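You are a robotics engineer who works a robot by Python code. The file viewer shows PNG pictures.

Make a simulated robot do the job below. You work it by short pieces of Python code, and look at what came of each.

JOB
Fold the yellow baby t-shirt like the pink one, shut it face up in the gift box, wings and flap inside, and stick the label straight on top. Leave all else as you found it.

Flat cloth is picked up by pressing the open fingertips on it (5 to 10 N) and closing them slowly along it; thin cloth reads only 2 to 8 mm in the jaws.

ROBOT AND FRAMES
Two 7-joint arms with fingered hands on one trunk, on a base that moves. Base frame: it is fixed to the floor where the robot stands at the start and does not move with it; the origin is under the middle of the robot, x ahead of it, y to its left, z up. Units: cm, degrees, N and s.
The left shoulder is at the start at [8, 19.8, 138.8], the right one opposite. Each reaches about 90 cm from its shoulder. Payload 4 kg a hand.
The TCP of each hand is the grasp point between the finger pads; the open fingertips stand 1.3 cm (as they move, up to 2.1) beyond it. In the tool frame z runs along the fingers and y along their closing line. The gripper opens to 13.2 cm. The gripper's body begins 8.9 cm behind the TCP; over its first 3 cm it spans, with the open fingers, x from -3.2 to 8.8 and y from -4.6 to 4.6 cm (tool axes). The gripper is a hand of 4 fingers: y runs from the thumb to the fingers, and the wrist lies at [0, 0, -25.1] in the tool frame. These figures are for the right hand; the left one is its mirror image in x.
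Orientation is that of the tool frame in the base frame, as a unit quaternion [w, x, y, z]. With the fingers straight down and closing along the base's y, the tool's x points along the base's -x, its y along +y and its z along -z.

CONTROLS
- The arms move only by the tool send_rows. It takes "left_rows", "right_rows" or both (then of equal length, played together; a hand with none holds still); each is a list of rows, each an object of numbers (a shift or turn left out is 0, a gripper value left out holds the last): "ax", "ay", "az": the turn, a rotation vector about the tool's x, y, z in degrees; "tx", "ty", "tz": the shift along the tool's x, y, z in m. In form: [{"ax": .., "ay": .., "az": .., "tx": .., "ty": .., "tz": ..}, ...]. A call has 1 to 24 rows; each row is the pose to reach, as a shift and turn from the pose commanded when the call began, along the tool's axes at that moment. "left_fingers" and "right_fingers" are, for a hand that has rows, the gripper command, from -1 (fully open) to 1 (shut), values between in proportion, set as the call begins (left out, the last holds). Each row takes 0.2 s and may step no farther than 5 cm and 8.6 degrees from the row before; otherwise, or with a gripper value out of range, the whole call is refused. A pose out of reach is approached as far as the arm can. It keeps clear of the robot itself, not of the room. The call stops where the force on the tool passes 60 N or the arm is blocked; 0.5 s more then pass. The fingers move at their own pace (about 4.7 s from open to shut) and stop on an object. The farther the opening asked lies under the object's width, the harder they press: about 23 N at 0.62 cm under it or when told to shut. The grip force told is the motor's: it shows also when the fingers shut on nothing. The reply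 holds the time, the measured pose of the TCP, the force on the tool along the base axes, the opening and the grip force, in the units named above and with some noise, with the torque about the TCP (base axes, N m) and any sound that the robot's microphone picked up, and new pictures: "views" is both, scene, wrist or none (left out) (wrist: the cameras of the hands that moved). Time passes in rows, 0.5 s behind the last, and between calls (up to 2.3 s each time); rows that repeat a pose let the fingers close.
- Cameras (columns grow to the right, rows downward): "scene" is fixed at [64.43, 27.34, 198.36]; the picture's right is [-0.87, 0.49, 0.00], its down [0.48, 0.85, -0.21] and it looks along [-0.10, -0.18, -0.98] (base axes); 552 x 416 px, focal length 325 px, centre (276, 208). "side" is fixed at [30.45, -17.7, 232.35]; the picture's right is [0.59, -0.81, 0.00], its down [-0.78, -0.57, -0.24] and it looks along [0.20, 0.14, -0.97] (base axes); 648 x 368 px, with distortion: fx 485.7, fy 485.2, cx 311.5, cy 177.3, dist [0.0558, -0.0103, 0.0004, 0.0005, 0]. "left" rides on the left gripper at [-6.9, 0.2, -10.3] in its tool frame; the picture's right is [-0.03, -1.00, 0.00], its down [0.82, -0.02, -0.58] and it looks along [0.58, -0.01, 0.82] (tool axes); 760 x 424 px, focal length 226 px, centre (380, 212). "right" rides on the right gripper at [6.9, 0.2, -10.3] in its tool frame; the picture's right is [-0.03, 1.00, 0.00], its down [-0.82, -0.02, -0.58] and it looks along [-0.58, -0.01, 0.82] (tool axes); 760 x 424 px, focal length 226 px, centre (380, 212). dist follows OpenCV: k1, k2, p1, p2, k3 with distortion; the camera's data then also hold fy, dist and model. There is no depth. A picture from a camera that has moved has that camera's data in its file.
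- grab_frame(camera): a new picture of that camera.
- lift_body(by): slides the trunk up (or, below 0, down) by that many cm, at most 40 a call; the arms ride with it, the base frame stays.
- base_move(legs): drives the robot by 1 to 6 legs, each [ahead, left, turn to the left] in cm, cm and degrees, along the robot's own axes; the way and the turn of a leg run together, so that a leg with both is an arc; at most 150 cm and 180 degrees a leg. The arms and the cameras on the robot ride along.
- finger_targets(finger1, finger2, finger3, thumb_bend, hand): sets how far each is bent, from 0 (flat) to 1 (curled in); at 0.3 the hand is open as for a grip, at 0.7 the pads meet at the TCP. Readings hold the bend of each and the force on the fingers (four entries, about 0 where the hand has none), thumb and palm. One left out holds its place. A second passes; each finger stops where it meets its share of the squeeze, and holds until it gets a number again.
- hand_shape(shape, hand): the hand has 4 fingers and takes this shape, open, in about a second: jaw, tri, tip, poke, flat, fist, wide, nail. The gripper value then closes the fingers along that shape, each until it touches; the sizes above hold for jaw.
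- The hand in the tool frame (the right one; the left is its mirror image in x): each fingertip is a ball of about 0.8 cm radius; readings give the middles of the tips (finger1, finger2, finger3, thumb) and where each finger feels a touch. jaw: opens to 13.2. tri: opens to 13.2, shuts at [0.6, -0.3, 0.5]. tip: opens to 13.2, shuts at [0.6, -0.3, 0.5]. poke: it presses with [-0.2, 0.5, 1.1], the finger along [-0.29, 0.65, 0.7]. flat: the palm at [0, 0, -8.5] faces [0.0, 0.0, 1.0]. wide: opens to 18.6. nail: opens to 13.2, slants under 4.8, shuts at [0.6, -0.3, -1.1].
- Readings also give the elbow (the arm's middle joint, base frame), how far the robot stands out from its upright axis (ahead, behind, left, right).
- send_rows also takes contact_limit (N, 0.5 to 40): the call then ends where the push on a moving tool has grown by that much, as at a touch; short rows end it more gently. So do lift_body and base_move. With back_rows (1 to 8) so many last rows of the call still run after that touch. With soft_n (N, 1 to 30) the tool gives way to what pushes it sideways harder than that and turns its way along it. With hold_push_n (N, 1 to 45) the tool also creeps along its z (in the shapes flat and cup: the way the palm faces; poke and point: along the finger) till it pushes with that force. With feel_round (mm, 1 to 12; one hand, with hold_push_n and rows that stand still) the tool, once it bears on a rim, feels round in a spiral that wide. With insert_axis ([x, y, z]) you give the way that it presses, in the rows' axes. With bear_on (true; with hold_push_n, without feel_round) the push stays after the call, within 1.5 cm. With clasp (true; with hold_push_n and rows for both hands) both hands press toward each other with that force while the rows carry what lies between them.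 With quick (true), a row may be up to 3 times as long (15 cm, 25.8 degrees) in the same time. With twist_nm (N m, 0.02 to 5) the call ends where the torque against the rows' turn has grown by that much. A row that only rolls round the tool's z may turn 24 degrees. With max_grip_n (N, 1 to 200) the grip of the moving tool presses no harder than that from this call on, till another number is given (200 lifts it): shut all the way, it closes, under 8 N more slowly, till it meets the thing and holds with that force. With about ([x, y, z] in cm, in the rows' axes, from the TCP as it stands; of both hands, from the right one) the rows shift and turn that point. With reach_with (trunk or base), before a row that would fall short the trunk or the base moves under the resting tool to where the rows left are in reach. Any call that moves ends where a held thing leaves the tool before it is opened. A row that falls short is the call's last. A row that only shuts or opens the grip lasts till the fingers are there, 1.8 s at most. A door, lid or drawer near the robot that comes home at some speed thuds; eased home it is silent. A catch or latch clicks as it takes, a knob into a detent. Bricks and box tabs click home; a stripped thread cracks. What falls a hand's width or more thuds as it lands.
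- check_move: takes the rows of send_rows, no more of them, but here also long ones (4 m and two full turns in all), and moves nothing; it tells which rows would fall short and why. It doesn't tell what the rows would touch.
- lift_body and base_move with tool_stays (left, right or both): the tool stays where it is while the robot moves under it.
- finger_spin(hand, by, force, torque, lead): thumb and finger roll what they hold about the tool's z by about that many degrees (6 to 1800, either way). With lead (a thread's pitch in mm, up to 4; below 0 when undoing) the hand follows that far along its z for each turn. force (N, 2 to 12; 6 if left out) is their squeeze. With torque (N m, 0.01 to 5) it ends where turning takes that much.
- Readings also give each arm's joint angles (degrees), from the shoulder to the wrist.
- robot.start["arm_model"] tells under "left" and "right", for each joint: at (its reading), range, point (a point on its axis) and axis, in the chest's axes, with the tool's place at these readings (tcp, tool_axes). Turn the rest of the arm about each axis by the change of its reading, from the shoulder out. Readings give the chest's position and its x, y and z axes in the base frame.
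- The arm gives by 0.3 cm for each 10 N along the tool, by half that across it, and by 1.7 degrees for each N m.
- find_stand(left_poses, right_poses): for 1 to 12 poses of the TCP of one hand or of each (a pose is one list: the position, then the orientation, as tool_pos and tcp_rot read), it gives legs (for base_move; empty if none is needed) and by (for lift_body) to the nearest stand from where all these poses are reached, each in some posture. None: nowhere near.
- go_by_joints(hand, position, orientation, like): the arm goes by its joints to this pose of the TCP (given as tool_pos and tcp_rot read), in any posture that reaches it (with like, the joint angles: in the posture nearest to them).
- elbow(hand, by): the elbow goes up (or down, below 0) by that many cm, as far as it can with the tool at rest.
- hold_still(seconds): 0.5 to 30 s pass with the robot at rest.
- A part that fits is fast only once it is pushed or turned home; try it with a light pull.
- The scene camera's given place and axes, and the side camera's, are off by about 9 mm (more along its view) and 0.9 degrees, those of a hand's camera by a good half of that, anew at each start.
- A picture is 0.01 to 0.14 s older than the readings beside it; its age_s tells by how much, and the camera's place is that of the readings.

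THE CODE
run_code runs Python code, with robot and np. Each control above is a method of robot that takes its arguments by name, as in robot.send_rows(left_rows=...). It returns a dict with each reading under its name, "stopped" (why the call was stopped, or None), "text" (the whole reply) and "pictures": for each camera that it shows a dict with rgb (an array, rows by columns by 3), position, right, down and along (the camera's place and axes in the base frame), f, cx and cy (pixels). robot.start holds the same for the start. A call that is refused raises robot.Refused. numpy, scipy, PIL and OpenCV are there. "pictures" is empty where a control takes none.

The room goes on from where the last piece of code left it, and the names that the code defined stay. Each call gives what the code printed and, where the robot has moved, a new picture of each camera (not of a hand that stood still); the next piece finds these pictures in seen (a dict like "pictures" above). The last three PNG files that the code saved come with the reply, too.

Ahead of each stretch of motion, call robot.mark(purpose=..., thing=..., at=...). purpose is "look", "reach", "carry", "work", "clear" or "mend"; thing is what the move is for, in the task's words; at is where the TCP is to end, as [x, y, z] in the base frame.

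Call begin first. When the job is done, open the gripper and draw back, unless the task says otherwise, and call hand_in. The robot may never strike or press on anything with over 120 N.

Request:
begin()

```text
The code runs in /workdir/runs/start0.
time_s: 0.0
left_tool_pos: [35.5, 15.92, 99.22]
left_tcp_rot: [0.001, 0.002, 1.0, -0.001]
left_contact_force: [0.0, 0.0, 0.0]
left_wrist_torque: [0.0, 0.0, 0.0]
left_gripper_width: 13.2
left_gripper_force: 0.0
left_shape: jaw
left_bend: [0.3, 0.3, 0.3, 0.3]
left_finger forces: [0.0, 0.1, 0.0, 0.0, 0.0, 0.1]
left_fingertips: [[-1.77, 7.35, 0.52], [1.81, 7.37, 0.49], [1.78, -7.42, 0.5], [-1.92, -7.42, 0.5]]
left_joint angles: [-7.9, -54.9, 85.5, 81.0, 122.1, 145.2, -140.2]
left_elbow: [5.9, 20.0, 116.5]
right_tool_pos: [37.24, -11.07, 103.77]
right_tcp_rot: [0.0, 0.0, 1.0, 0.0]
right_contact_force: [0.0, 0.0, 0.0]
right_wrist_torque: [0.0, 0.0, 0.0]
right_gripper_width: 13.2
right_gripper_force: 0.1
right_shape: jaw
right_bend: [0.3, 0.3, 0.3, 0.3]
right_finger forces: [0.0, 0.1, 0.0, 0.1, 0.1, 0.0]
right_fingertips: [[1.79, 7.33, 0.52], [-1.77, 7.39, 0.51], [-1.81, -7.43, 0.52], [1.79, -7.4, 0.55]]
right_joint angles: [-16.6, -47.5, 91.1, 74.5, 105.8, 163.9, 32.4]
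right_elbow: [9.7, -19.2, 117.8]
trunk travel left (down, up): [-79.7, 4.3]
robot x, y, heading: [-0.04, 0.29, 0.1]
stands out: [45.0, 28.0, 28.0, 30.0]
chest position: [0.12, 0.01, 138.78]
chest axes: [[1.0, 0.0, -0.0009], [0.0, 1.0, -0.0001], [0.0009, 0.0001, 1.0]]
at 0 s; pictures: scene, right, left, side
```

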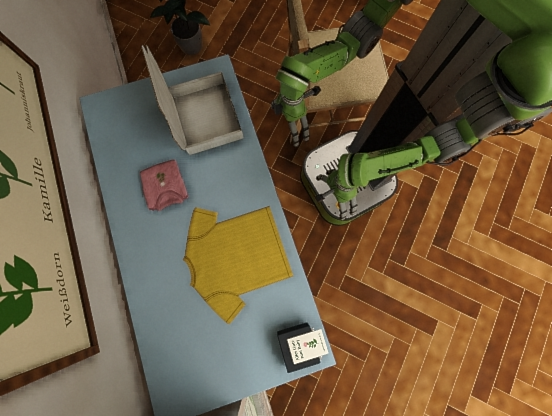

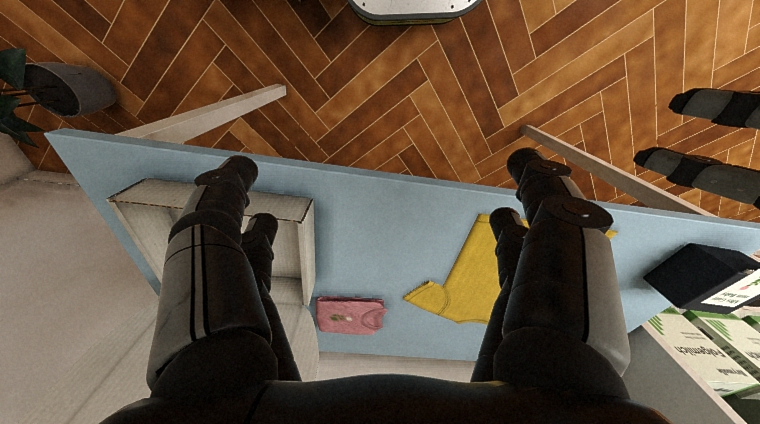

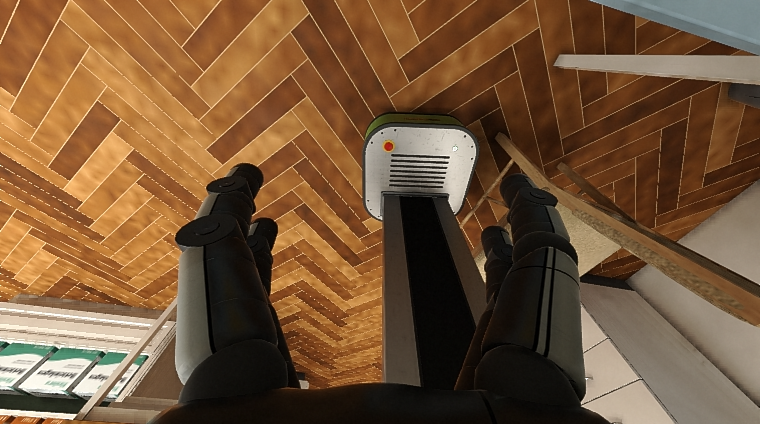

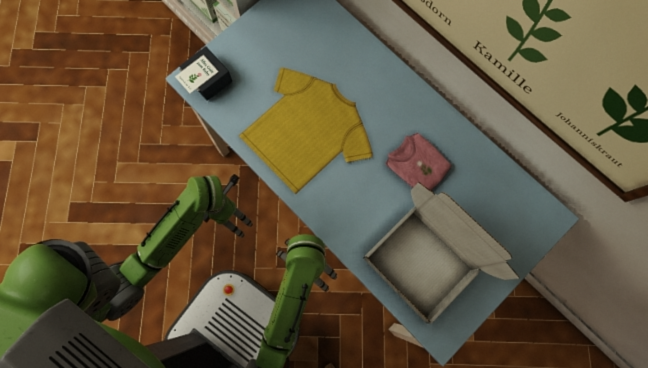

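```python
import numpy as np, cv2, json
from PIL import Image
print(robot.start.keys())
for k,v in robot.start['pictures'].items():
    print(k,{a:(b if a!='rgb' else b.shape) for a,b in v.items()})
print(robot.start['arm_model'])
print([m for m in dir(robot) if not m.startswith('_')])
def up(p,box=None,s=3,name='a.png'):
    im=p['rgb'] if isinstance(p,dict) else p
    if box: im=im[box[1]:box[3],box[0]:box[2]]
    im=cv2.resize(np.ascontiguousarray(im),None,fx=s,fy=s,interpolation=cv2.INTER_CUBIC)
    Image.fromarray(im).save(name)
P=robot.start['pictures']
up(P['scene'],(60,20,360,416),3.5,'a.png')
up(P['side'],(150,0,600,368),3,'b.png')
up(P['right'],None,2,'c.png')
```

```text
dict_keys(['stopped', 'text', 'time_s', 'left_tool_pos', 'left_tcp_rot', 'left_contact_force', 'left_wrist_torque', 'left_gripper_width', 'left_gripper_force', 'left_shape', 'left_bend', 'left_finger forces', 'left_fingertips', 'left_joint angles', 'left_elbow', 'right_tool_pos', 'right_tcp_rot', 'right_contact_force', 'right_wrist_torque', 'right_gripper_width', 'right_gripper_force', 'right_shape', 'right_bend', 'right_finger forces', 'right_fingertips', 'right_joint angles', 'right_elbow', 'trunk travel left (down, up)', 'robot x, y, heading', 'stands out', 'chest position', 'chest axes', 'pictures', 'arm_model'])
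scene {'position': array([ 64.43,  27.34, 198.36]), 'right': array([-0.8729,  0.4878,  0.    ]), 'down': array([ 0.4773,  0.854 , -0.2072]), 'along': array([-0.1011, -0.1808, -0.9783]), 'f': 325.3, 'cx': 276.0, 'cy': 208.0, 'age_s': 0.074, 'rgb': (416, 552, 3)}
right {'position': array([ 30.3 , -10.89, 114.11]), 'right': array([ 2.700e-02,  9.997e-01, -5.000e-04]), 'down': array([ 0.816 , -0.0217,  0.5777]), 'along': array([ 0.5774, -0.016 , -0.8163]), 'f': 225.5, 'cx': 380.0, 'cy': 212.0, 'age_s': 0.074, 'rgb': (424, 760, 3)}
left {'position': array([ 42.32,  16.02, 109.61]), 'right': array([ 0.0206, -0.9998,  0.0019]), 'down': array([-0.8175, -0.0157,  0.5758]), 'along': array([-0.5756, -0.0134, -0.8176]), 'f': 225.5, 'cx': 380.0, 'cy': 212.0, 'age_s': 0.09, 'rgb': (424, 760, 3)}
side {'position': array([ 30.45, -17.7 , 232.35]), 'right': array([ 0.5901, -0.8073,  0.    ]), 'down': array([-0.7834, -0.5727, -0.2415]), 'along': array([ 0.195 ,  0.1425, -0.9704]), 'f': 485.7, 'cx': 311.5, 'cy': 177.3, 'fy': 485.2, 'dist': array([ 0.0558, -0.0103,  0.0004,  0.0005,  0.    ]), 'model': 'radial', 'age_s': 0.067, 'rgb': (368, 648, 3)}
{'left': {'at': [-7.94, -54.9, 85.51, 80.98, 122.11, 145.19, -140.15], 'range': [[-107.0, 107.0], [-66.0, 124.0], [-26.0, 95.0], [2.0, 147.0], [-164.0, 164.0], [-164.0, 164.0], [-172.0, 172.0]], 'point': [[7.87, 19.74, 10.03], [7.88, 19.74, 0.02], [-5.72, 21.64, -9.65], [5.83, 20.03, -22.26], [16.14, 18.6, -22.0], [35.24, 15.93, -14.35], [35.26, 15.92, -21.35]], 'axis': [[-0.0009, -0.0001, 1.0], [-0.1381, -0.9904, -0.0002], [-0.1381, -0.9904, -0.0002], [-0.1381, -0.9904, -0.0002], [-0.9206, 0.1284, -0.3688], [-0.6648, 0.5573, 0.4974], [-0.0034, 0.0009, 1.0]], 'slides': [False, False, False, False, False, False, False], 'tcp': [35.32, 15.91, -39.49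], 'tool_axes': [[-1.0, 0.003, -0.0034], [0.003, 1.0, -0.0009], [0.0034, -0.0009, -1.0]]}, 'right': {'at': [-16.57, -47.54, 91.08, 74.53, 105.8, 163.9, 32.37], 'range': [[-107.0, 107.0], [-66.0, 124.0], [-26.0, 95.0], [2.0, 147.0], [-164.0, 164.0], [-164.0, 164.0], [-172.0, 172.0]], 'point': [[7.87, -19.76, 10.02], [7.88, -19.76, 0.02], [-3.99, -23.3, -11.33], [9.61, -19.25, -21.01], [19.5, -16.31, -19.58], [37.03, -11.09, -9.81], [37.04, -11.09, -16.81]], 'axis': [[0.0009, 0.0001, -1.0], [0.2851, -0.9585, 0.0002], [0.2851, -0.9585, 0.0002], [0.2851, -0.9585, 0.0002], [0.8454, 0.2516, 0.4713], [0.732, 0.4637, -0.4992], [0.0011, 0.0003, -1.0]], 'slides': [False, False, False, False, False, False, False], 'tcp': [37.06, -11.08, -34.94], 'tool_axes': [[-1.0, 0.0, -0.0011], [0.0001, 1.0, 0.0003], [0.0011, 0.0003, -1.0]]}}
['Refused', 'start']
at 0 s; pictures: a.png, b.png, c.png
```

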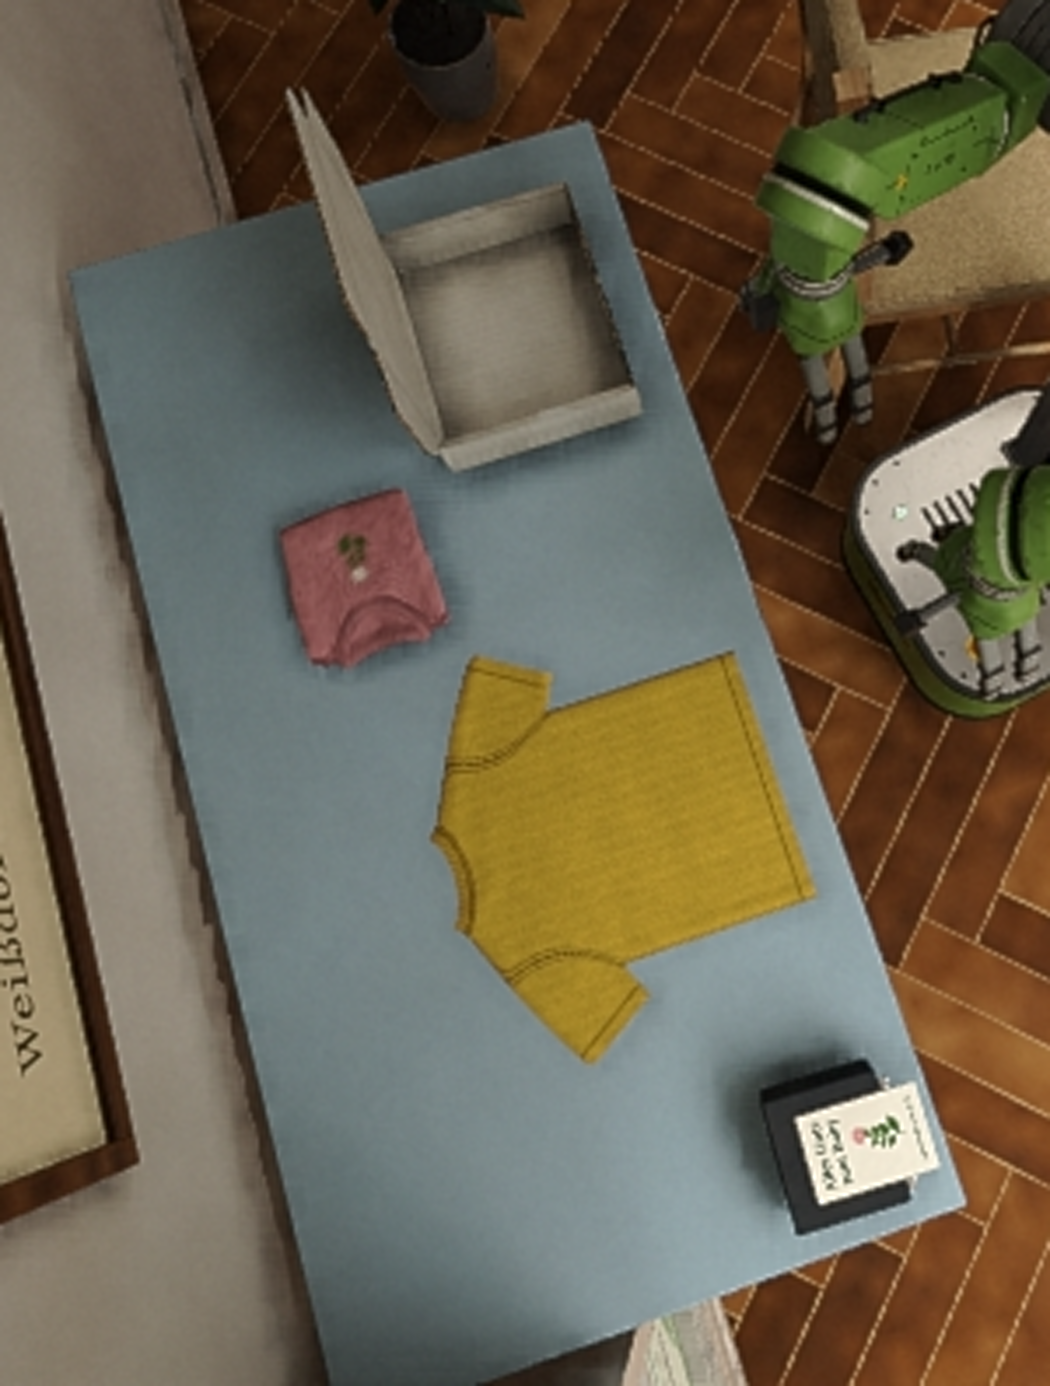

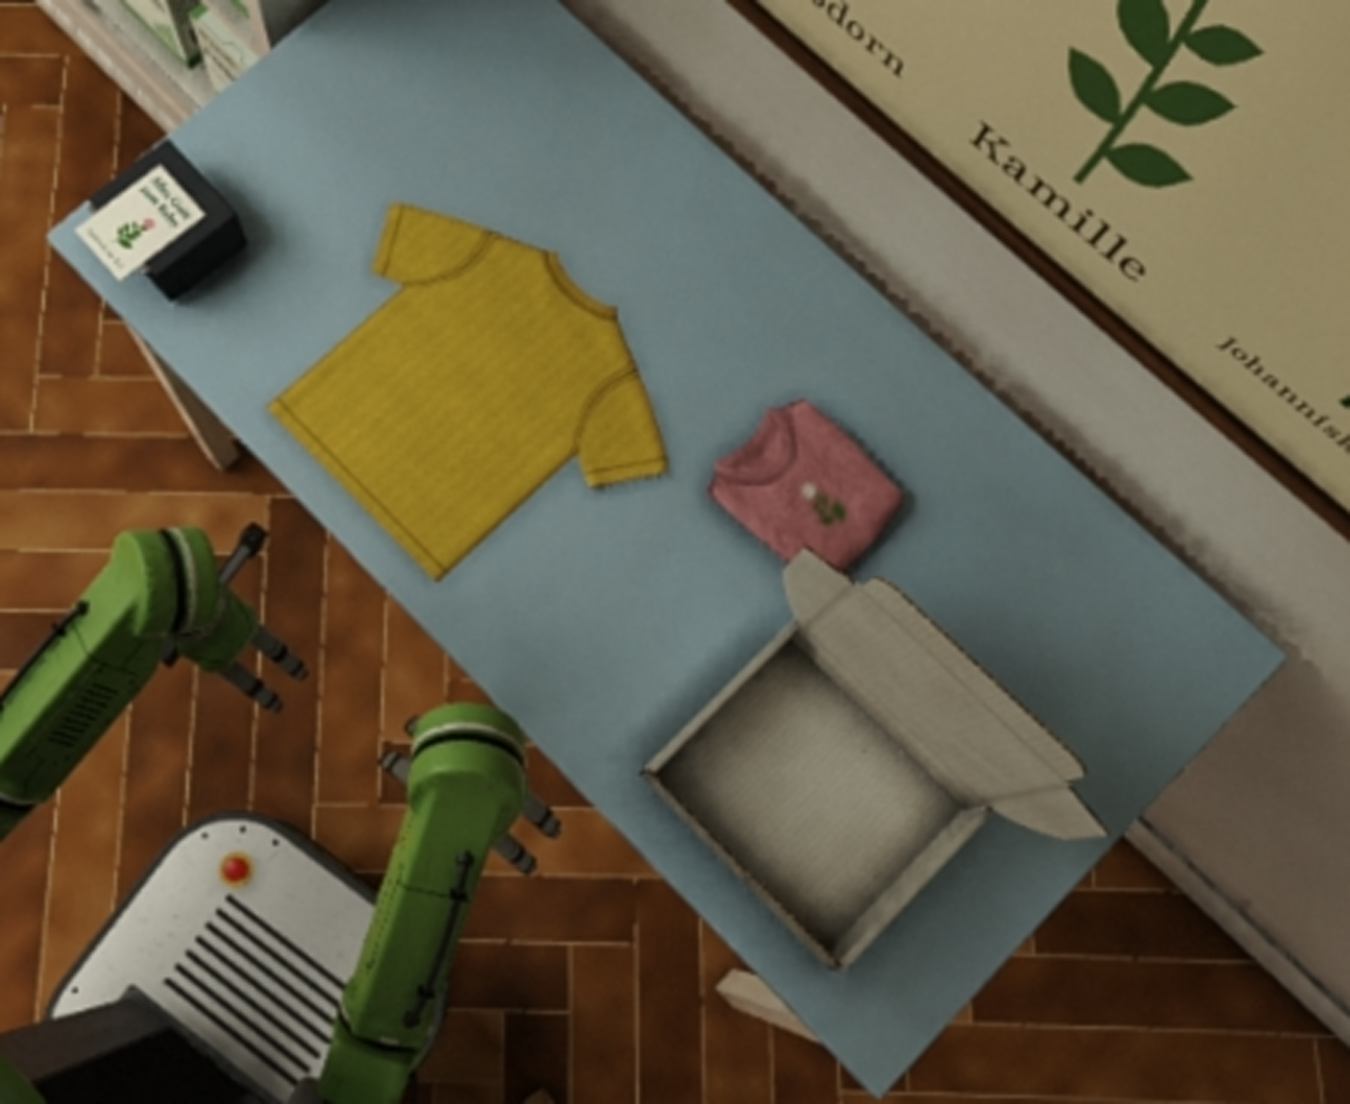

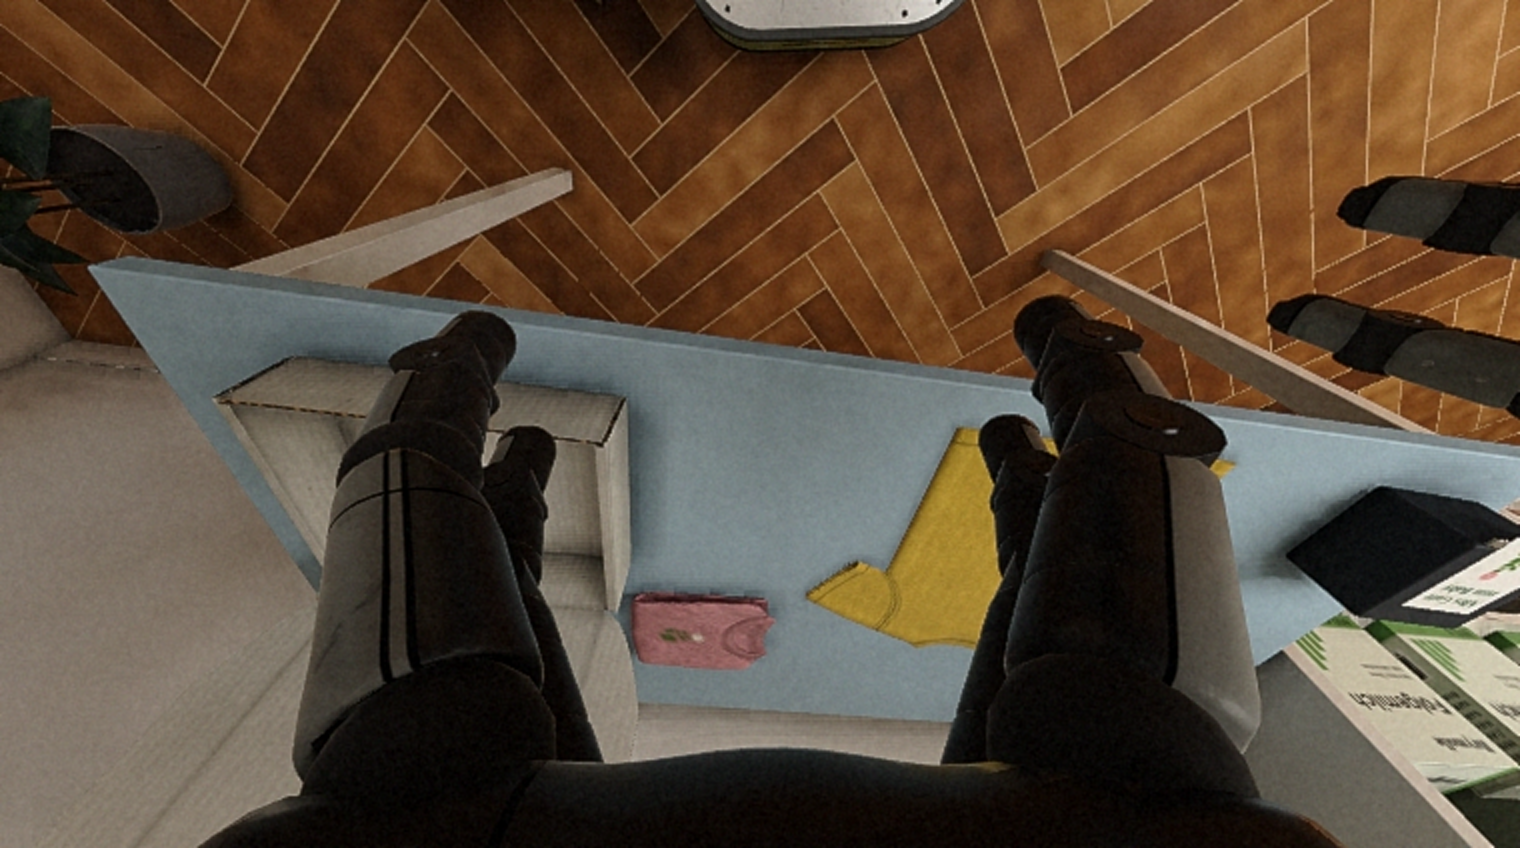

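```python
def avg(cam,n=8):
    acc=0
    for i in range(n):
        r=robot.grab_frame(camera=cam); p=r['pictures'][cam]; acc=acc+p['rgb'].astype(np.float32)
    p=dict(p); p['rgb']=(acc/n).clip(0,255).astype(np.uint8); p['f32']=acc/n
    return p
S0=avg('scene',10); D0=avg('side',10); R0=avg('right',6)
r=robot.grab_frame(camera='scene'); print(r['text'])
def grid(p,box,s,name,step=10,gain=1.0):
    im=p['f32'] if 'f32' in p else p['rgb'].astype(np.float32)
    im=(255*(im[box[1]:box[3],box[0]:box[2]]/255)**(1/gain))
    im=cv2.resize(np.ascontiguousarray(im),None,fx=s,fy=s,interpolation=cv2.INTER_CUBIC).clip(0,255).astype(np.uint8)
    for u in range((box[0]//step+1)*step,box[2],step):
        x=int((u-box[0]+0.5)*s); cv2.line(im,(x,0),(x,8),(255,255,0),1); cv2.putText(im,str(u),(x-12,20),0,0.4,(255,255,0),1)
    for v in range((box[1]//step+1)*step,box[3],step):
        y=int((v-box[1]+0.5)*s); cv2.line(im,(0,y),(8,y),(255,255,0),1); cv2.putText(im,str(v),(10,y+4),0,0.4,(255,255,0),1)
    Image.fromarray(im).save(name)
grid(S0,(120,30,260,220),7,'a.png',gain=1.3)
grid(D0,(350,120,530,335),6,'b.png',gain=1.3)
grid(R0,(290,270,420,350),10,'c.png',gain=1.1)
```

```text
taken
at 0 s; pictures: a.png, b.png, c.png
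```

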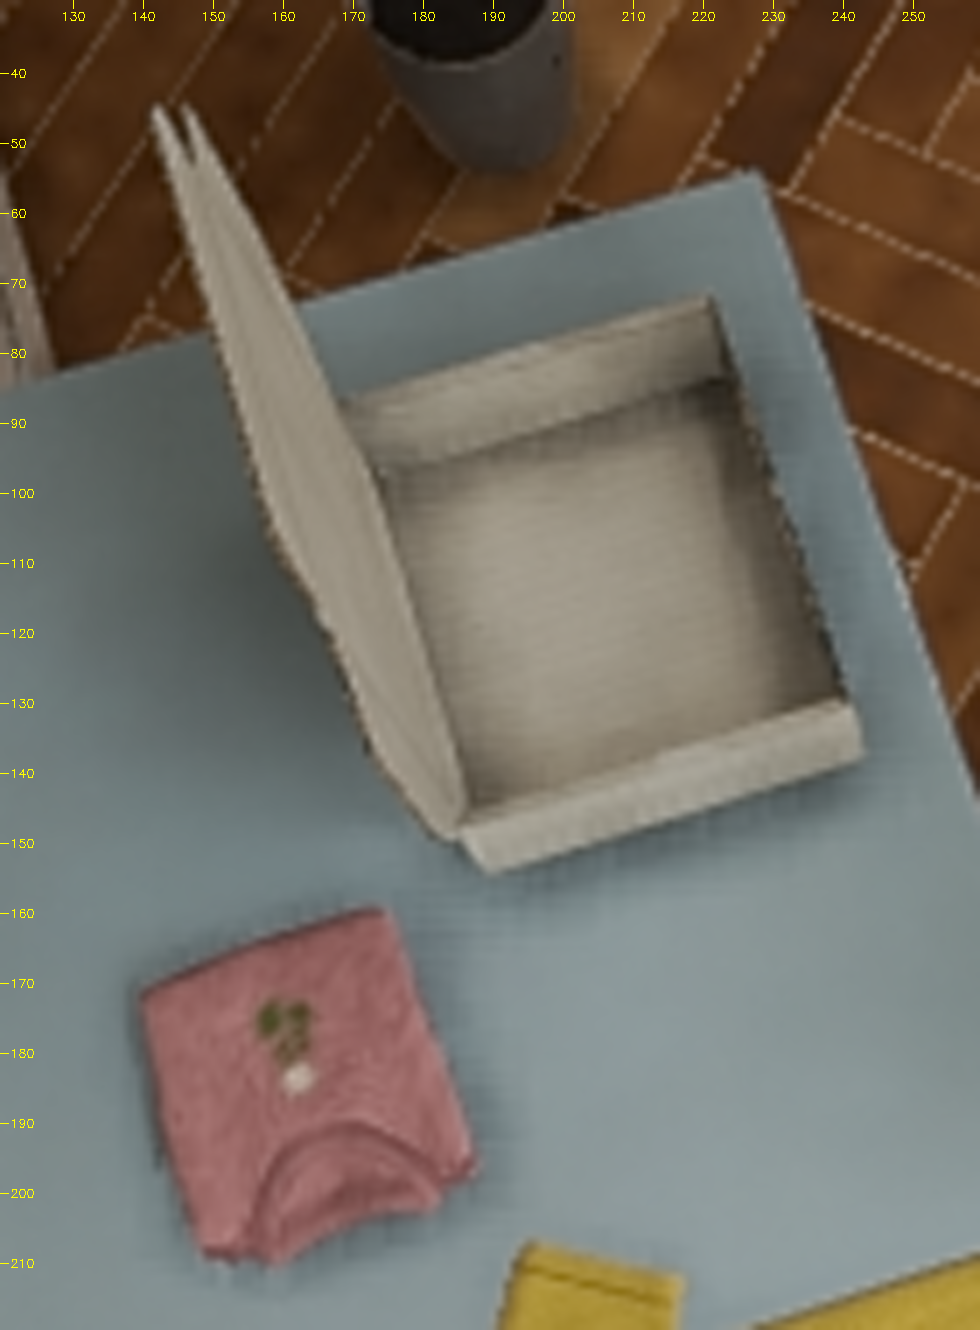

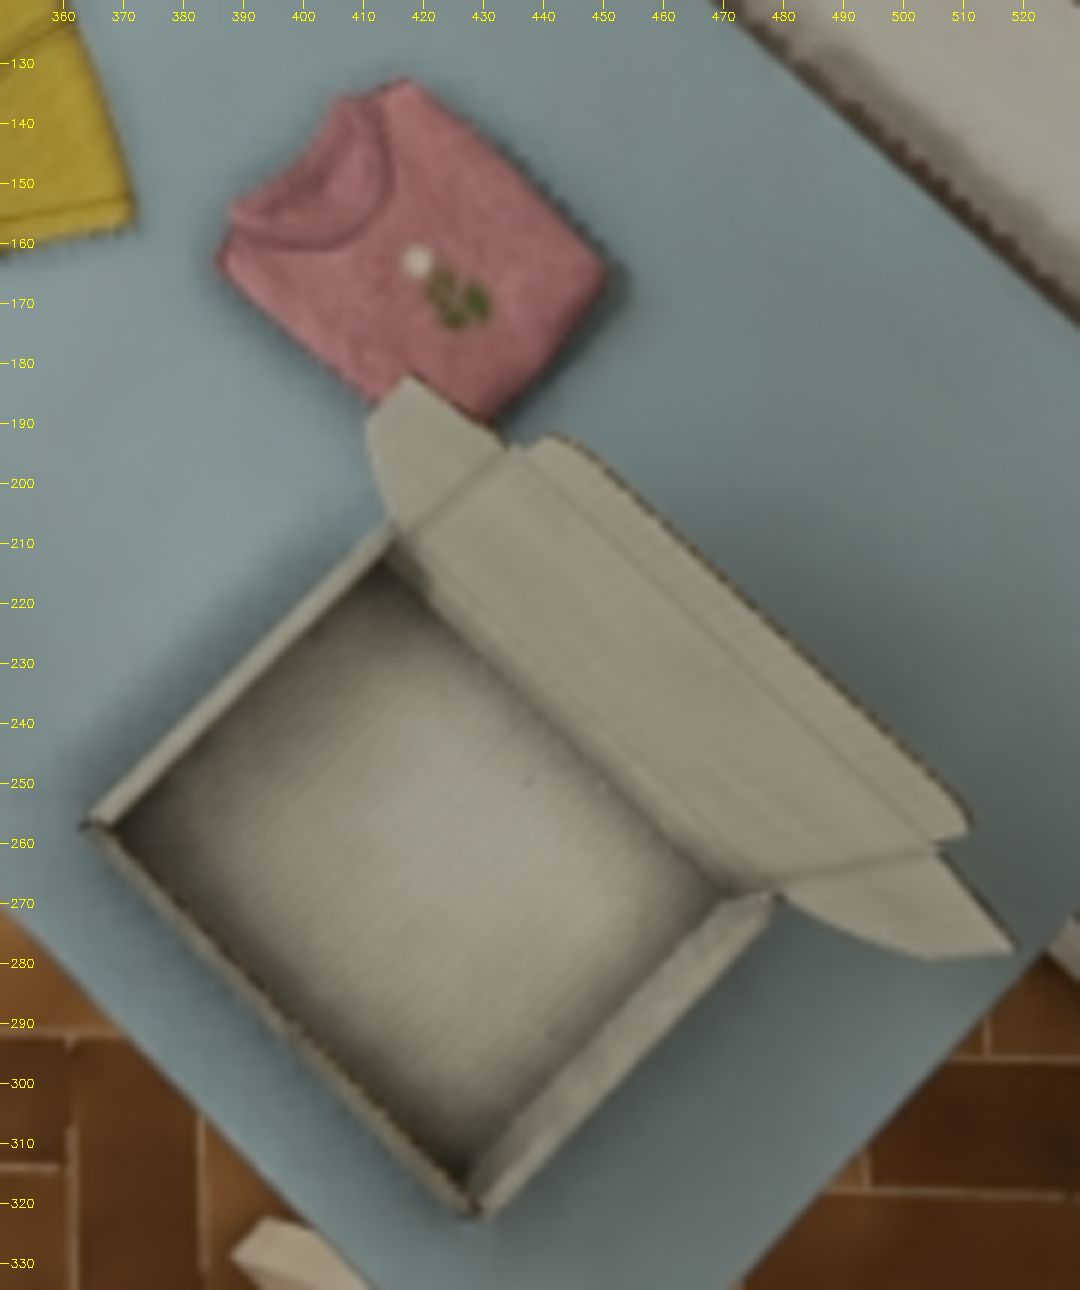

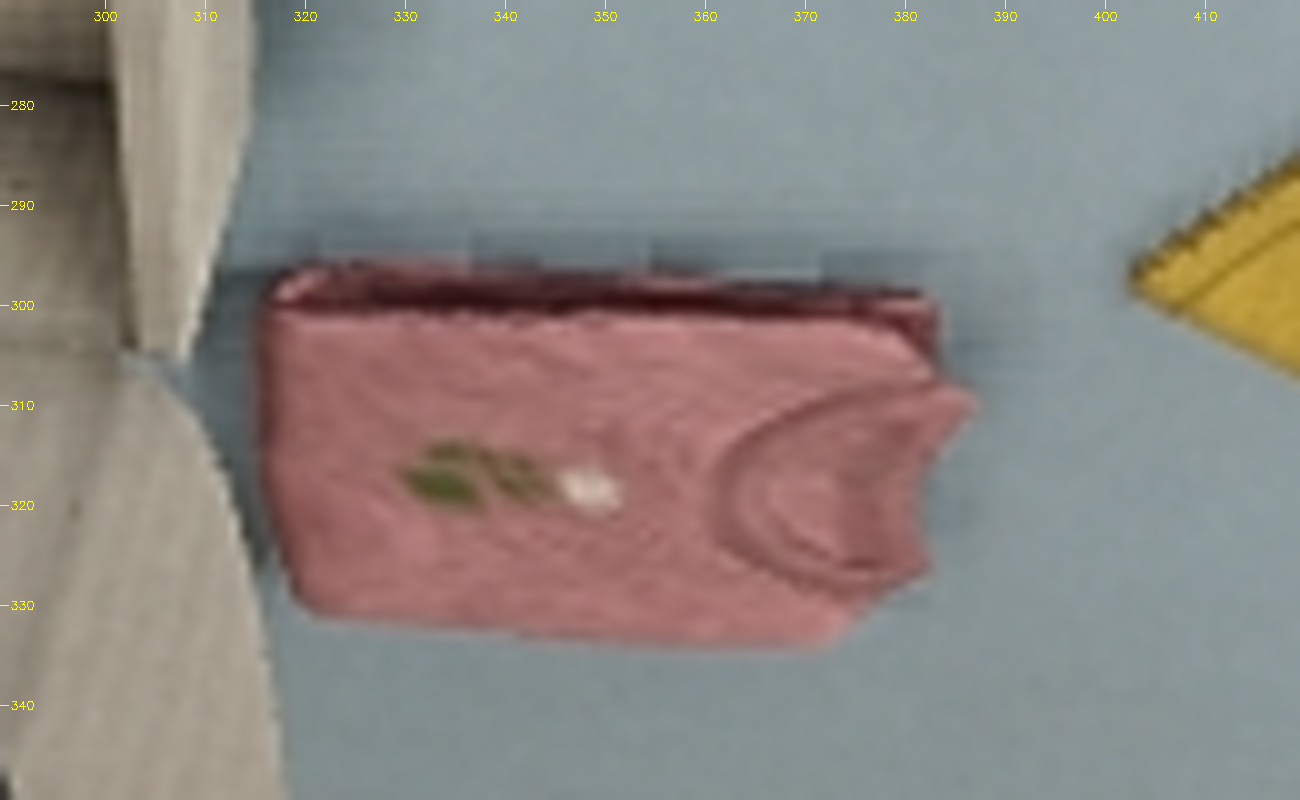

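```python
grid(S0,(170,195,350,385),6,'a.png',gain=1.3)
grid(D0,(155,35,385,205),6,'b.png',gain=1.3)
grid(R0,(600,200,760,340),8,'c.png',gain=1.6)
```

```text
at 0 s; pictures: a.png, b.png, c.png
```

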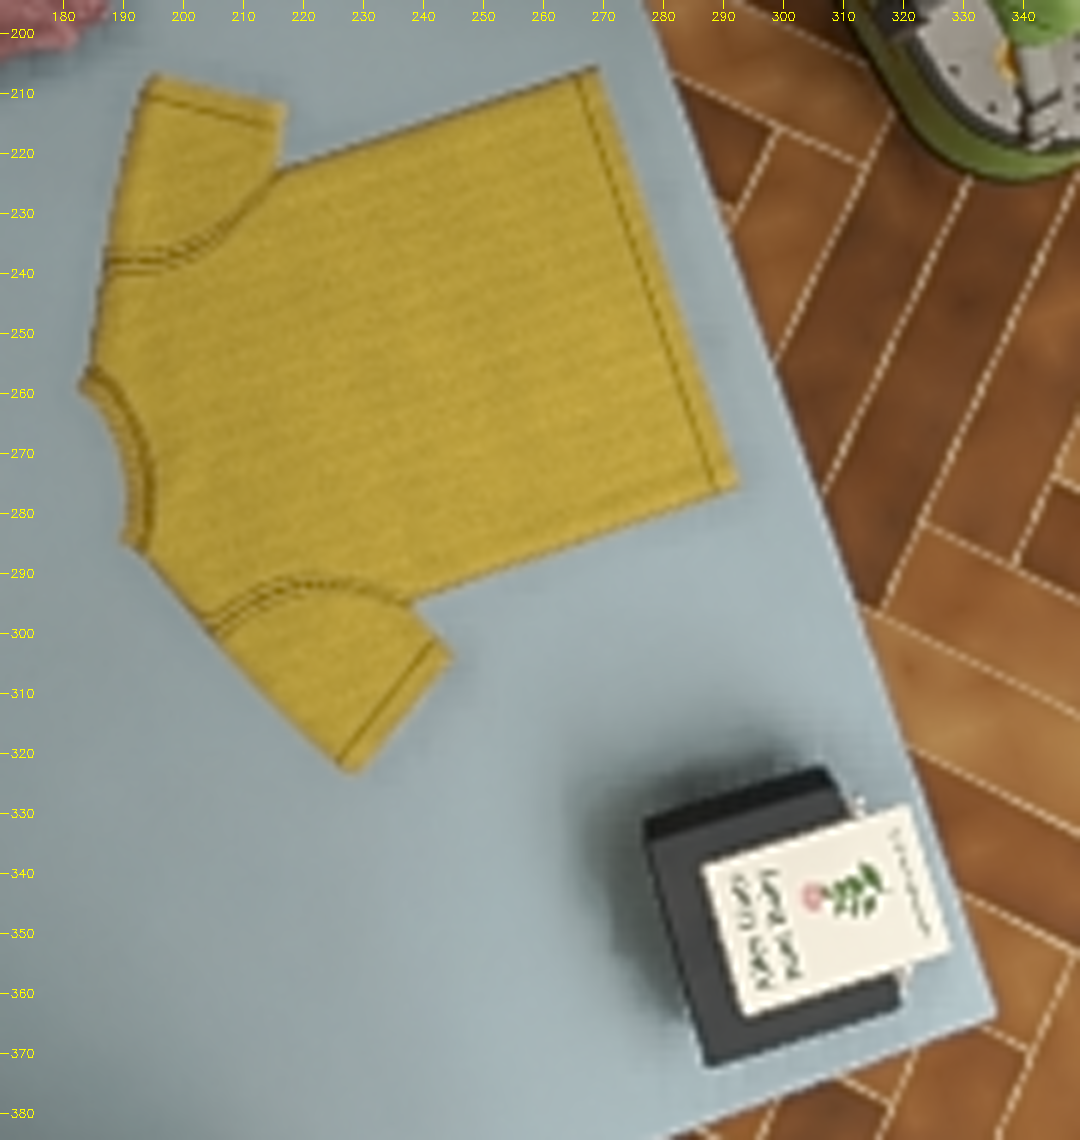

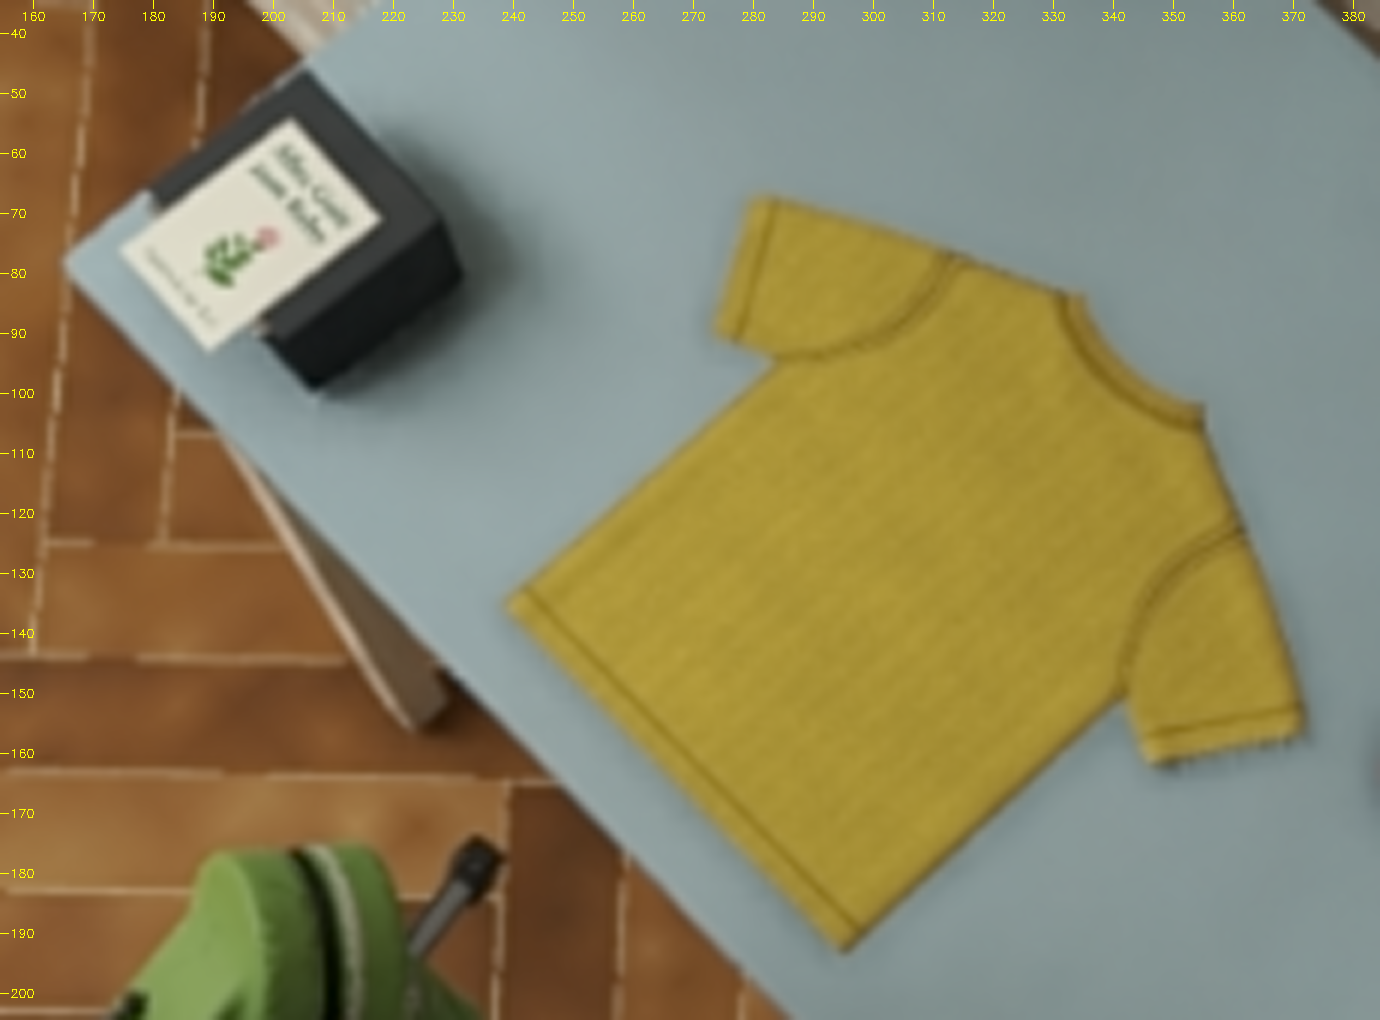

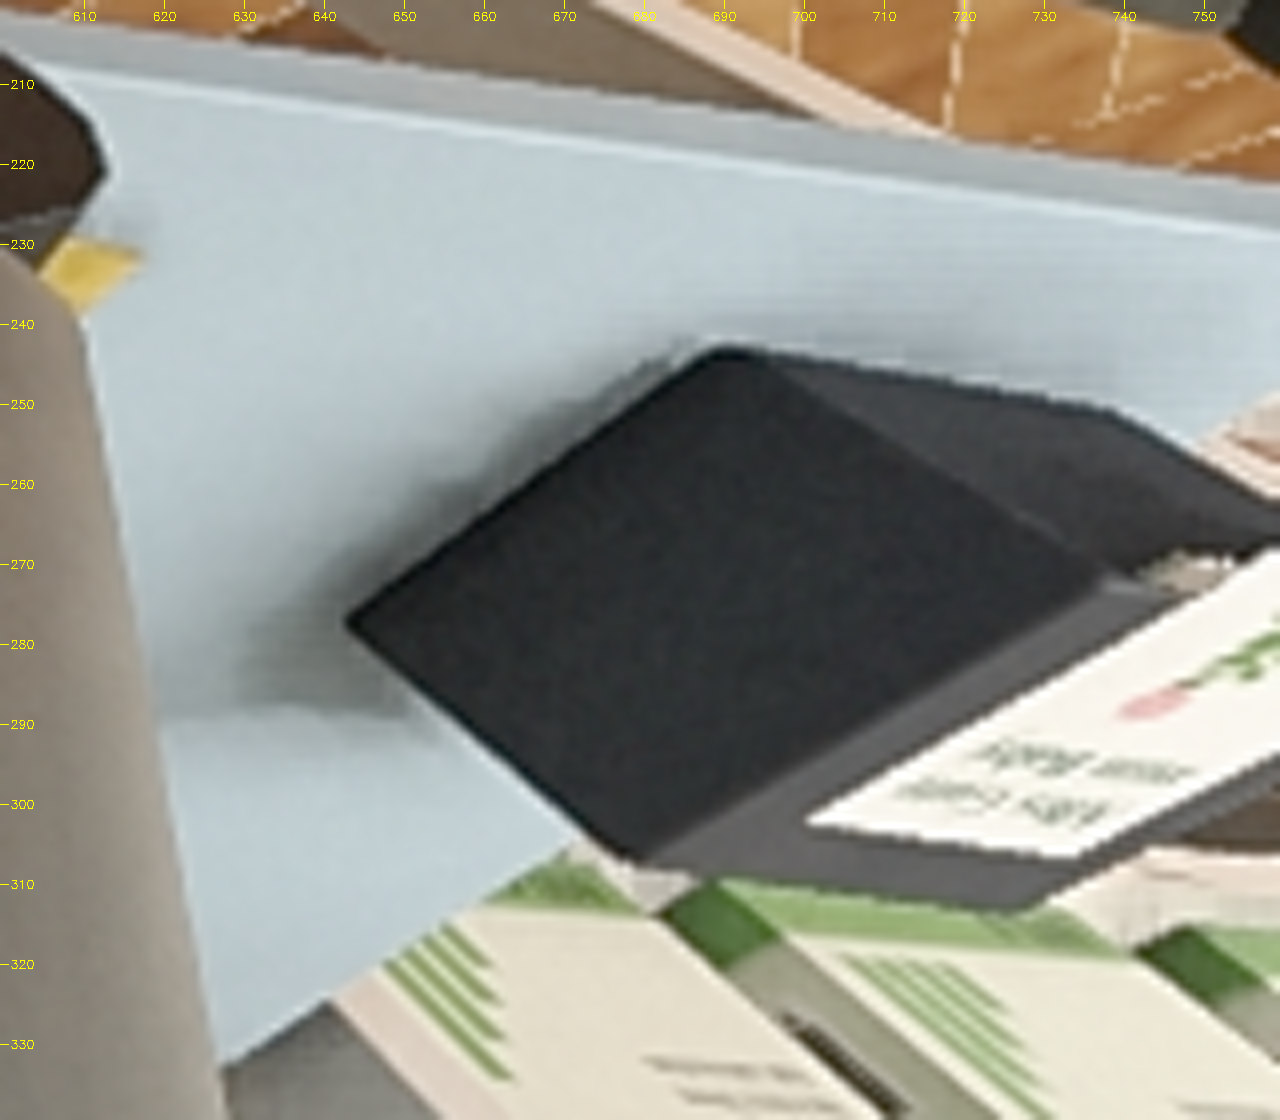

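```python
from scipy.spatial.transform import Rotation as Rot
from scipy.optimize import least_squares
np.set_printoptions(precision=2,suppress=True,linewidth=160)
def camR(p): 
    M=np.array([p['right'],p['down'],p['along']]).T
    u,_,vt=np.linalg.svd(M); return u@vt
def proj(p,X):
    X=np.atleast_2d(np.array(X,float)); c=(X-p['position'])@camR(p)
    x=c[:,0]/c[:,2]; y=c[:,1]/c[:,2]
    if 'dist' in p:
        k1,k2,p1,p2,k3=p['dist']; r2=x*x+y*y; g=1+k1*r2+k2*r2*r2+k3*r2**3
        x,y=x*g+2*p1*x*y+p2*(r2+2*x*x), y*g+p1*(r2+2*y*y)+2*p2*x*y
    return np.stack([p['cx']+p['f']*x,p['cy']+p.get('fy',p['f'])*y],1)
def ray(p,uv):
    x=(uv[0]-p['cx'])/p['f']; y=(uv[1]-p['cy'])/p.get('fy',p['f'])
    if 'dist' in p:
        x,y=cv2.undistortPoints(np.array([[[x,y]]],float),np.eye(3),np.array(p['dist'])).ravel()
    d=camR(p)@np.array([x,y,1.]); return d/np.linalg.norm(d)
def onz(p,uv,z):
    d=ray(p,uv); return p['position']+d*(z-p['position'][2])/d[2]
def tri(obs):
    A=0;b=0
    for p,uv in obs:
        d=ray(p,uv); M=np.eye(3)-np.outer(d,d); A=A+M; b=b+M@p['position']
    return np.linalg.solve(A,b)
def adj(p,d):
    q=dict(p); R=Rot.from_rotvec(np.radians(d[3:6])).as_matrix()@camR(p)
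    q['position']=p['position']+d[:3]; q['right'],q['down'],q['along']=R.T; return q
pts={
'hemR':dict(S=(269.7,206.0),D=(295.8,193.8),R=(478.5,214)),
'hemL':dict(S=(293.0,275.7),D=(238.8,135.3),R=(617.9,231.9)),
'slRt':dict(S=(195.3,207.0),D=(372.8,157.0),R=(402.5,298)),
'slRl':dict(S=(217.8,212.2),D=(346.7,163),R=(430,280.5)),
'pitR':dict(S=(216.3,224.0),D=(342.3,151.2),R=(443.5,285.5)),
'pitL':dict(S=(239.3,294.7),D=(284.7,95.7)),
'slLl':dict(S=(245.7,304.2),D=(274,90.8)),
'slLt':dict(S=(228.7,324.2),D=(280.8,67.5)),
'colR':dict(S=(183,259.2),D=(355.5,102.5)),
'colL':dict(S=(190.5,285.3),D=(335.3,84.2)),
'tFL':dict(S=(336.2,364.0),D=(165.3,78.7)),
'tFR':dict(S=(228.1,54.3),D=(442.7,366),R=(44,133.5)),
'tBR':dict(S=(80,98),D=(579,218.3)),
'labTR':dict(S=(287,339.3),D=(218.7,71.3),R=(700.4,302.75)),
'labBR':dict(S=(321.5,328.8),D=(189.8,93.8)),
'labBL':dict(S=(328.7,353.2),D=(174.5,76.5)),
'labTL':dict(S=(294.3,364.7),D=(203.3,54.5),R=(734.4,307.1)),
'bFRt':dict(S=(221.7,72.1),D=(429.7,323.3),R=(107.5,199.5)),
'bFLt':dict(S=(241.1,129.7),D=(363.7,257.5),R=(302.5,222.5)),
'bFLb':dict(S=(243.7,137.9),R=(313.5,198.5)),
'bBLt':dict(S=(185,148.3),D=(415.8,207),R=(305.5,306)),
'flower':dict(S=(162.6,184.0),D=(419.5,163.7),R=(349,319)),
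'dspBRb':dict(D=(232.2,80.5),R=(643,277.7)),
'dspBRt':dict(S=(277.5,335.5),D=(228.8,71.8),R=(677.5,307.5)),
'dspBLt':dict(S=(287.8,372.8),D=(205.8,46.2),R=(727.5,314.2)),
}
cams=dict(S=S0,D=D0,R=R0)
names=list(pts)
X0=np.array([tri([(cams[c],uv) for c,uv in pts[n].items()]) for n in names])
for n,x in zip(names,X0): print(n,x)
flat=[i for i,n in enumerate(names) if n[:3] in('hem','slR','slL','pit','col')]
tab=[i for i,n in enumerate(names) if n in('tFL','tFR','tBR','bFLb','dspBRb')]
def res(v):
    d=v[:18].reshape(3,6); zt=v[18]; X=v[19:].reshape(-1,3); r=[]
    cc={c:adj(cams[c],d[i]) for i,c in enumerate('SDR')}
    for n,x in zip(names,X):
        for c,uv in pts[n].items(): r+=list((proj(cc[c],x)[0]-uv)/0.6)
    for i,s in enumerate((1,1,0.55)): r+=list(d[i,:3]/(0.6*s))+list(d[i,3:]/(0.55*s))
    r+=list((X[flat,2]-zt-0.3)/0.15)+list((X[tab,2]-zt)/0.1)
    return np.array(r)
sol=least_squares(res,np.r_[np.zeros(18),75,X0.ravel()])
print(sol.cost,sol.x[:18].reshape(3,6),sol.x[18])
dS,dD,dR=sol.x[:18].reshape(3,6)
XX=dict(zip(names,sol.x[19:].reshape(-1,3)))
for n in names: print(n,XX[n])
```

```text
hemR [53.52  4.86 83.02]
hemL [58.21 30.75 83.22]
slRt [77.53 -7.69 82.97]
slRl [71.08 -2.02 83.11]
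pitR [73.57  1.4  82.6 ]
pitL [77.52 26.77 85.27]
slLl [77.   30.61 85.05]
slLt [84.64 33.44 86.08]
colR [88.87  6.87 85.77]
colL [90.5  15.93 85.28]
tFL [59.93 62.4  82.87]
tFR [ 38.13 -59.39  81.44]
tBR [ 97.74 -68.98  83.87]
labTR [69.97 46.75 89.96]
labBR [58.94 48.9  90.79]
labBL [60.61 56.12 91.19]
labTL [71.64 54.33 89.91]
bFRt [ 45.25 -48.62  88.26]
bFLt [ 49.51 -23.23  89.13]
bFLb [ 49.85 -23.13  82.56]
bBLt [ 70.66 -27.24  88.71]
flower [ 84.11 -20.84  84.09]
dspBRb [71.94 45.41 82.19]
dspBRt [71.95 44.33 89.63]
dspBLt [74.45 55.53 89.76]
19.14308340839937 [[-0.4   0.89  1.08  0.37  0.02  0.25]
 [ 0.54  0.09 -0.98  0.15 -0.01 -0.22]
 [-0.04 -0.3  -0.03  0.09 -0.05 -0.23]] 82.02354567091582
hemR [53.78  5.34 82.27]
hemL [58.56 31.72 82.4 ]
slRt [77.86 -7.33 82.33]
slRl [71.44 -1.56 82.38]
pitR [73.79  1.83 82.2 ]
pitL [78.23 28.07 82.33]
slLl [77.67 31.98 82.32]
slLt [85.76 35.08 82.33]
colR [90.    7.68 82.34]
colL [91.54 16.96 82.31]
tFL [60.08 63.79 82.02]
tFR [ 38.07 -58.31  82.02]
tBR [ 98.44 -69.04  82.03]
labTR [70.4  47.68 89.5 ]
labBR [59.1  50.27 89.48]
labBL [60.8  57.61 89.86]
labTL [72.08 55.31 89.5 ]
bFRt [ 45.09 -47.8   88.65]
bFLt [ 49.44 -22.71  89.05]
bFLb [ 49.77 -22.85  82.06]
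bBLt [ 70.65 -26.99  88.49]
flower [ 84.34 -20.57  83.59]
dspBRb [72.55 45.47 82.01]
dspBRt [72.39 45.22 89.18]
dspBLt [74.89 56.52 89.36]
at 0 s; pictures: none, as the robot has not moved
```

```python
TH=np.radians(-10.2)
RT=np.array([[np.cos(TH),-np.sin(TH),0],[np.sin(TH),np.cos(TH),0],[0,0,1]])
def W(p): return np.array(p,float)@RT.T
def T(p): return np.array(p,float)@RT
for n in names: print(n,T(XX[n]))
ZT=82.0
def ortho(p,ur,vr,z,s=12,name=None,gain=1.2,step=5,marks=()):
    us=np.arange(ur[1],ur[0],-1/s)-0.5/s; vs=np.arange(vr[1],vr[0],-1/s)-0.5/s
    U,V=np.meshgrid(us,vs,indexing='ij')
    X=W(np.stack([U.ravel(),V.ravel(),np.full(U.size,z)],1))
    uv=proj(p,X)-0.5
    bad=((X-p['position'])@p['along'])<0.5
    uv[bad]=-100
    uv=uv.reshape(U.shape+(2,)).astype(np.float32)
    im=p['f32'] if 'f32' in p else p['rgb'].astype(np.float32)
    o=cv2.remap(im,uv[...,0],uv[...,1],cv2.INTER_CUBIC).clip(0,255)
    o=(255*(o/255)**(1/gain)).astype(np.uint8)
    g=o.copy()
    for u in range(int(np.ceil(ur[0]/step))*step,int(ur[1])+1,step):
        y=int((ur[1]-u)*s); cv2.line(g,(0,y),(g.shape[1],y),(255,255,255),1); cv2.putText(o,str(u),(2,y-2),0,0.45,(255,0,0),1);cv2.putText(g,str(u),(2,y-2),0,0.45,(255,0,0),1)
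    for v in range(int(np.ceil(vr[0]/step))*step,int(vr[1])+1,step):
        x=int((vr[1]-v)*s); cv2.line(g,(x,0),(x,g.shape[0]),(255,255,255),1); cv2.putText(o,str(v),(x+2,12),0,0.45,(255,0,0),1);cv2.putText(g,str(v),(x+2,12),0,0.45,(255,0,0),1)
    o=cv2.addWeighted(o,0.75,g,0.25,0)
    for m in marks: cv2.circle(o,(int((vr[1]-m[1])*s),int((ur[1]-m[0])*s)),4,(255,0,255),1)
    if name: Image.fromarray(o).save(name)
    return o
Sa=adj(S0,dS); Da=adj(D0,dD); Ra=adj(R0,dR)
ortho(Sa,(45,100),(-45,75),82.3,13,'a.png')
ortho(Da,(45,100),(-45,75),82.3,13,'b.png')
o=[ortho(c,(74,100),(-18,8),83.6,20) for c in (Sa,Da,Ra)]
Image.fromarray(np.hstack(o)).save('c.png')
```

```text
hemR [51.98 14.78 82.27]
hemL [52.02 41.58 82.4 ]
slRt [77.93  6.58 82.33]
slRl [70.59 11.12 82.38]
pitR [72.3  14.87 82.2 ]
pitL [72.03 41.48 82.33]
slLl [70.78 45.22 82.32]
slLt [78.2  49.71 82.33]
colR [87.21 23.49 82.34]
colL [87.09 32.9  82.31]
tFL [47.83 73.42 82.02]
tFR [ 47.79 -50.65  82.02]
tBR [109.11 -50.52  82.03]
labTR [60.85 59.39 89.5 ]
labBR [49.27 59.94 89.48]
labBL [49.63 67.47 89.86]
labTL [61.15 67.2  89.5 ]
bFRt [ 52.84 -39.06  88.65]
bFLt [ 52.68 -13.6   89.05]
bFLb [ 53.03 -13.68  82.06]
bBLt [ 74.31 -14.05  88.49]
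flower [86.65 -5.31 83.59]
dspBRb [63.35 57.6  82.01]
dspBRt [63.23 57.33 89.18]
dspBLt [63.69 68.89 89.36]
at 0 s; pictures: a.png, b.png, c.png
```

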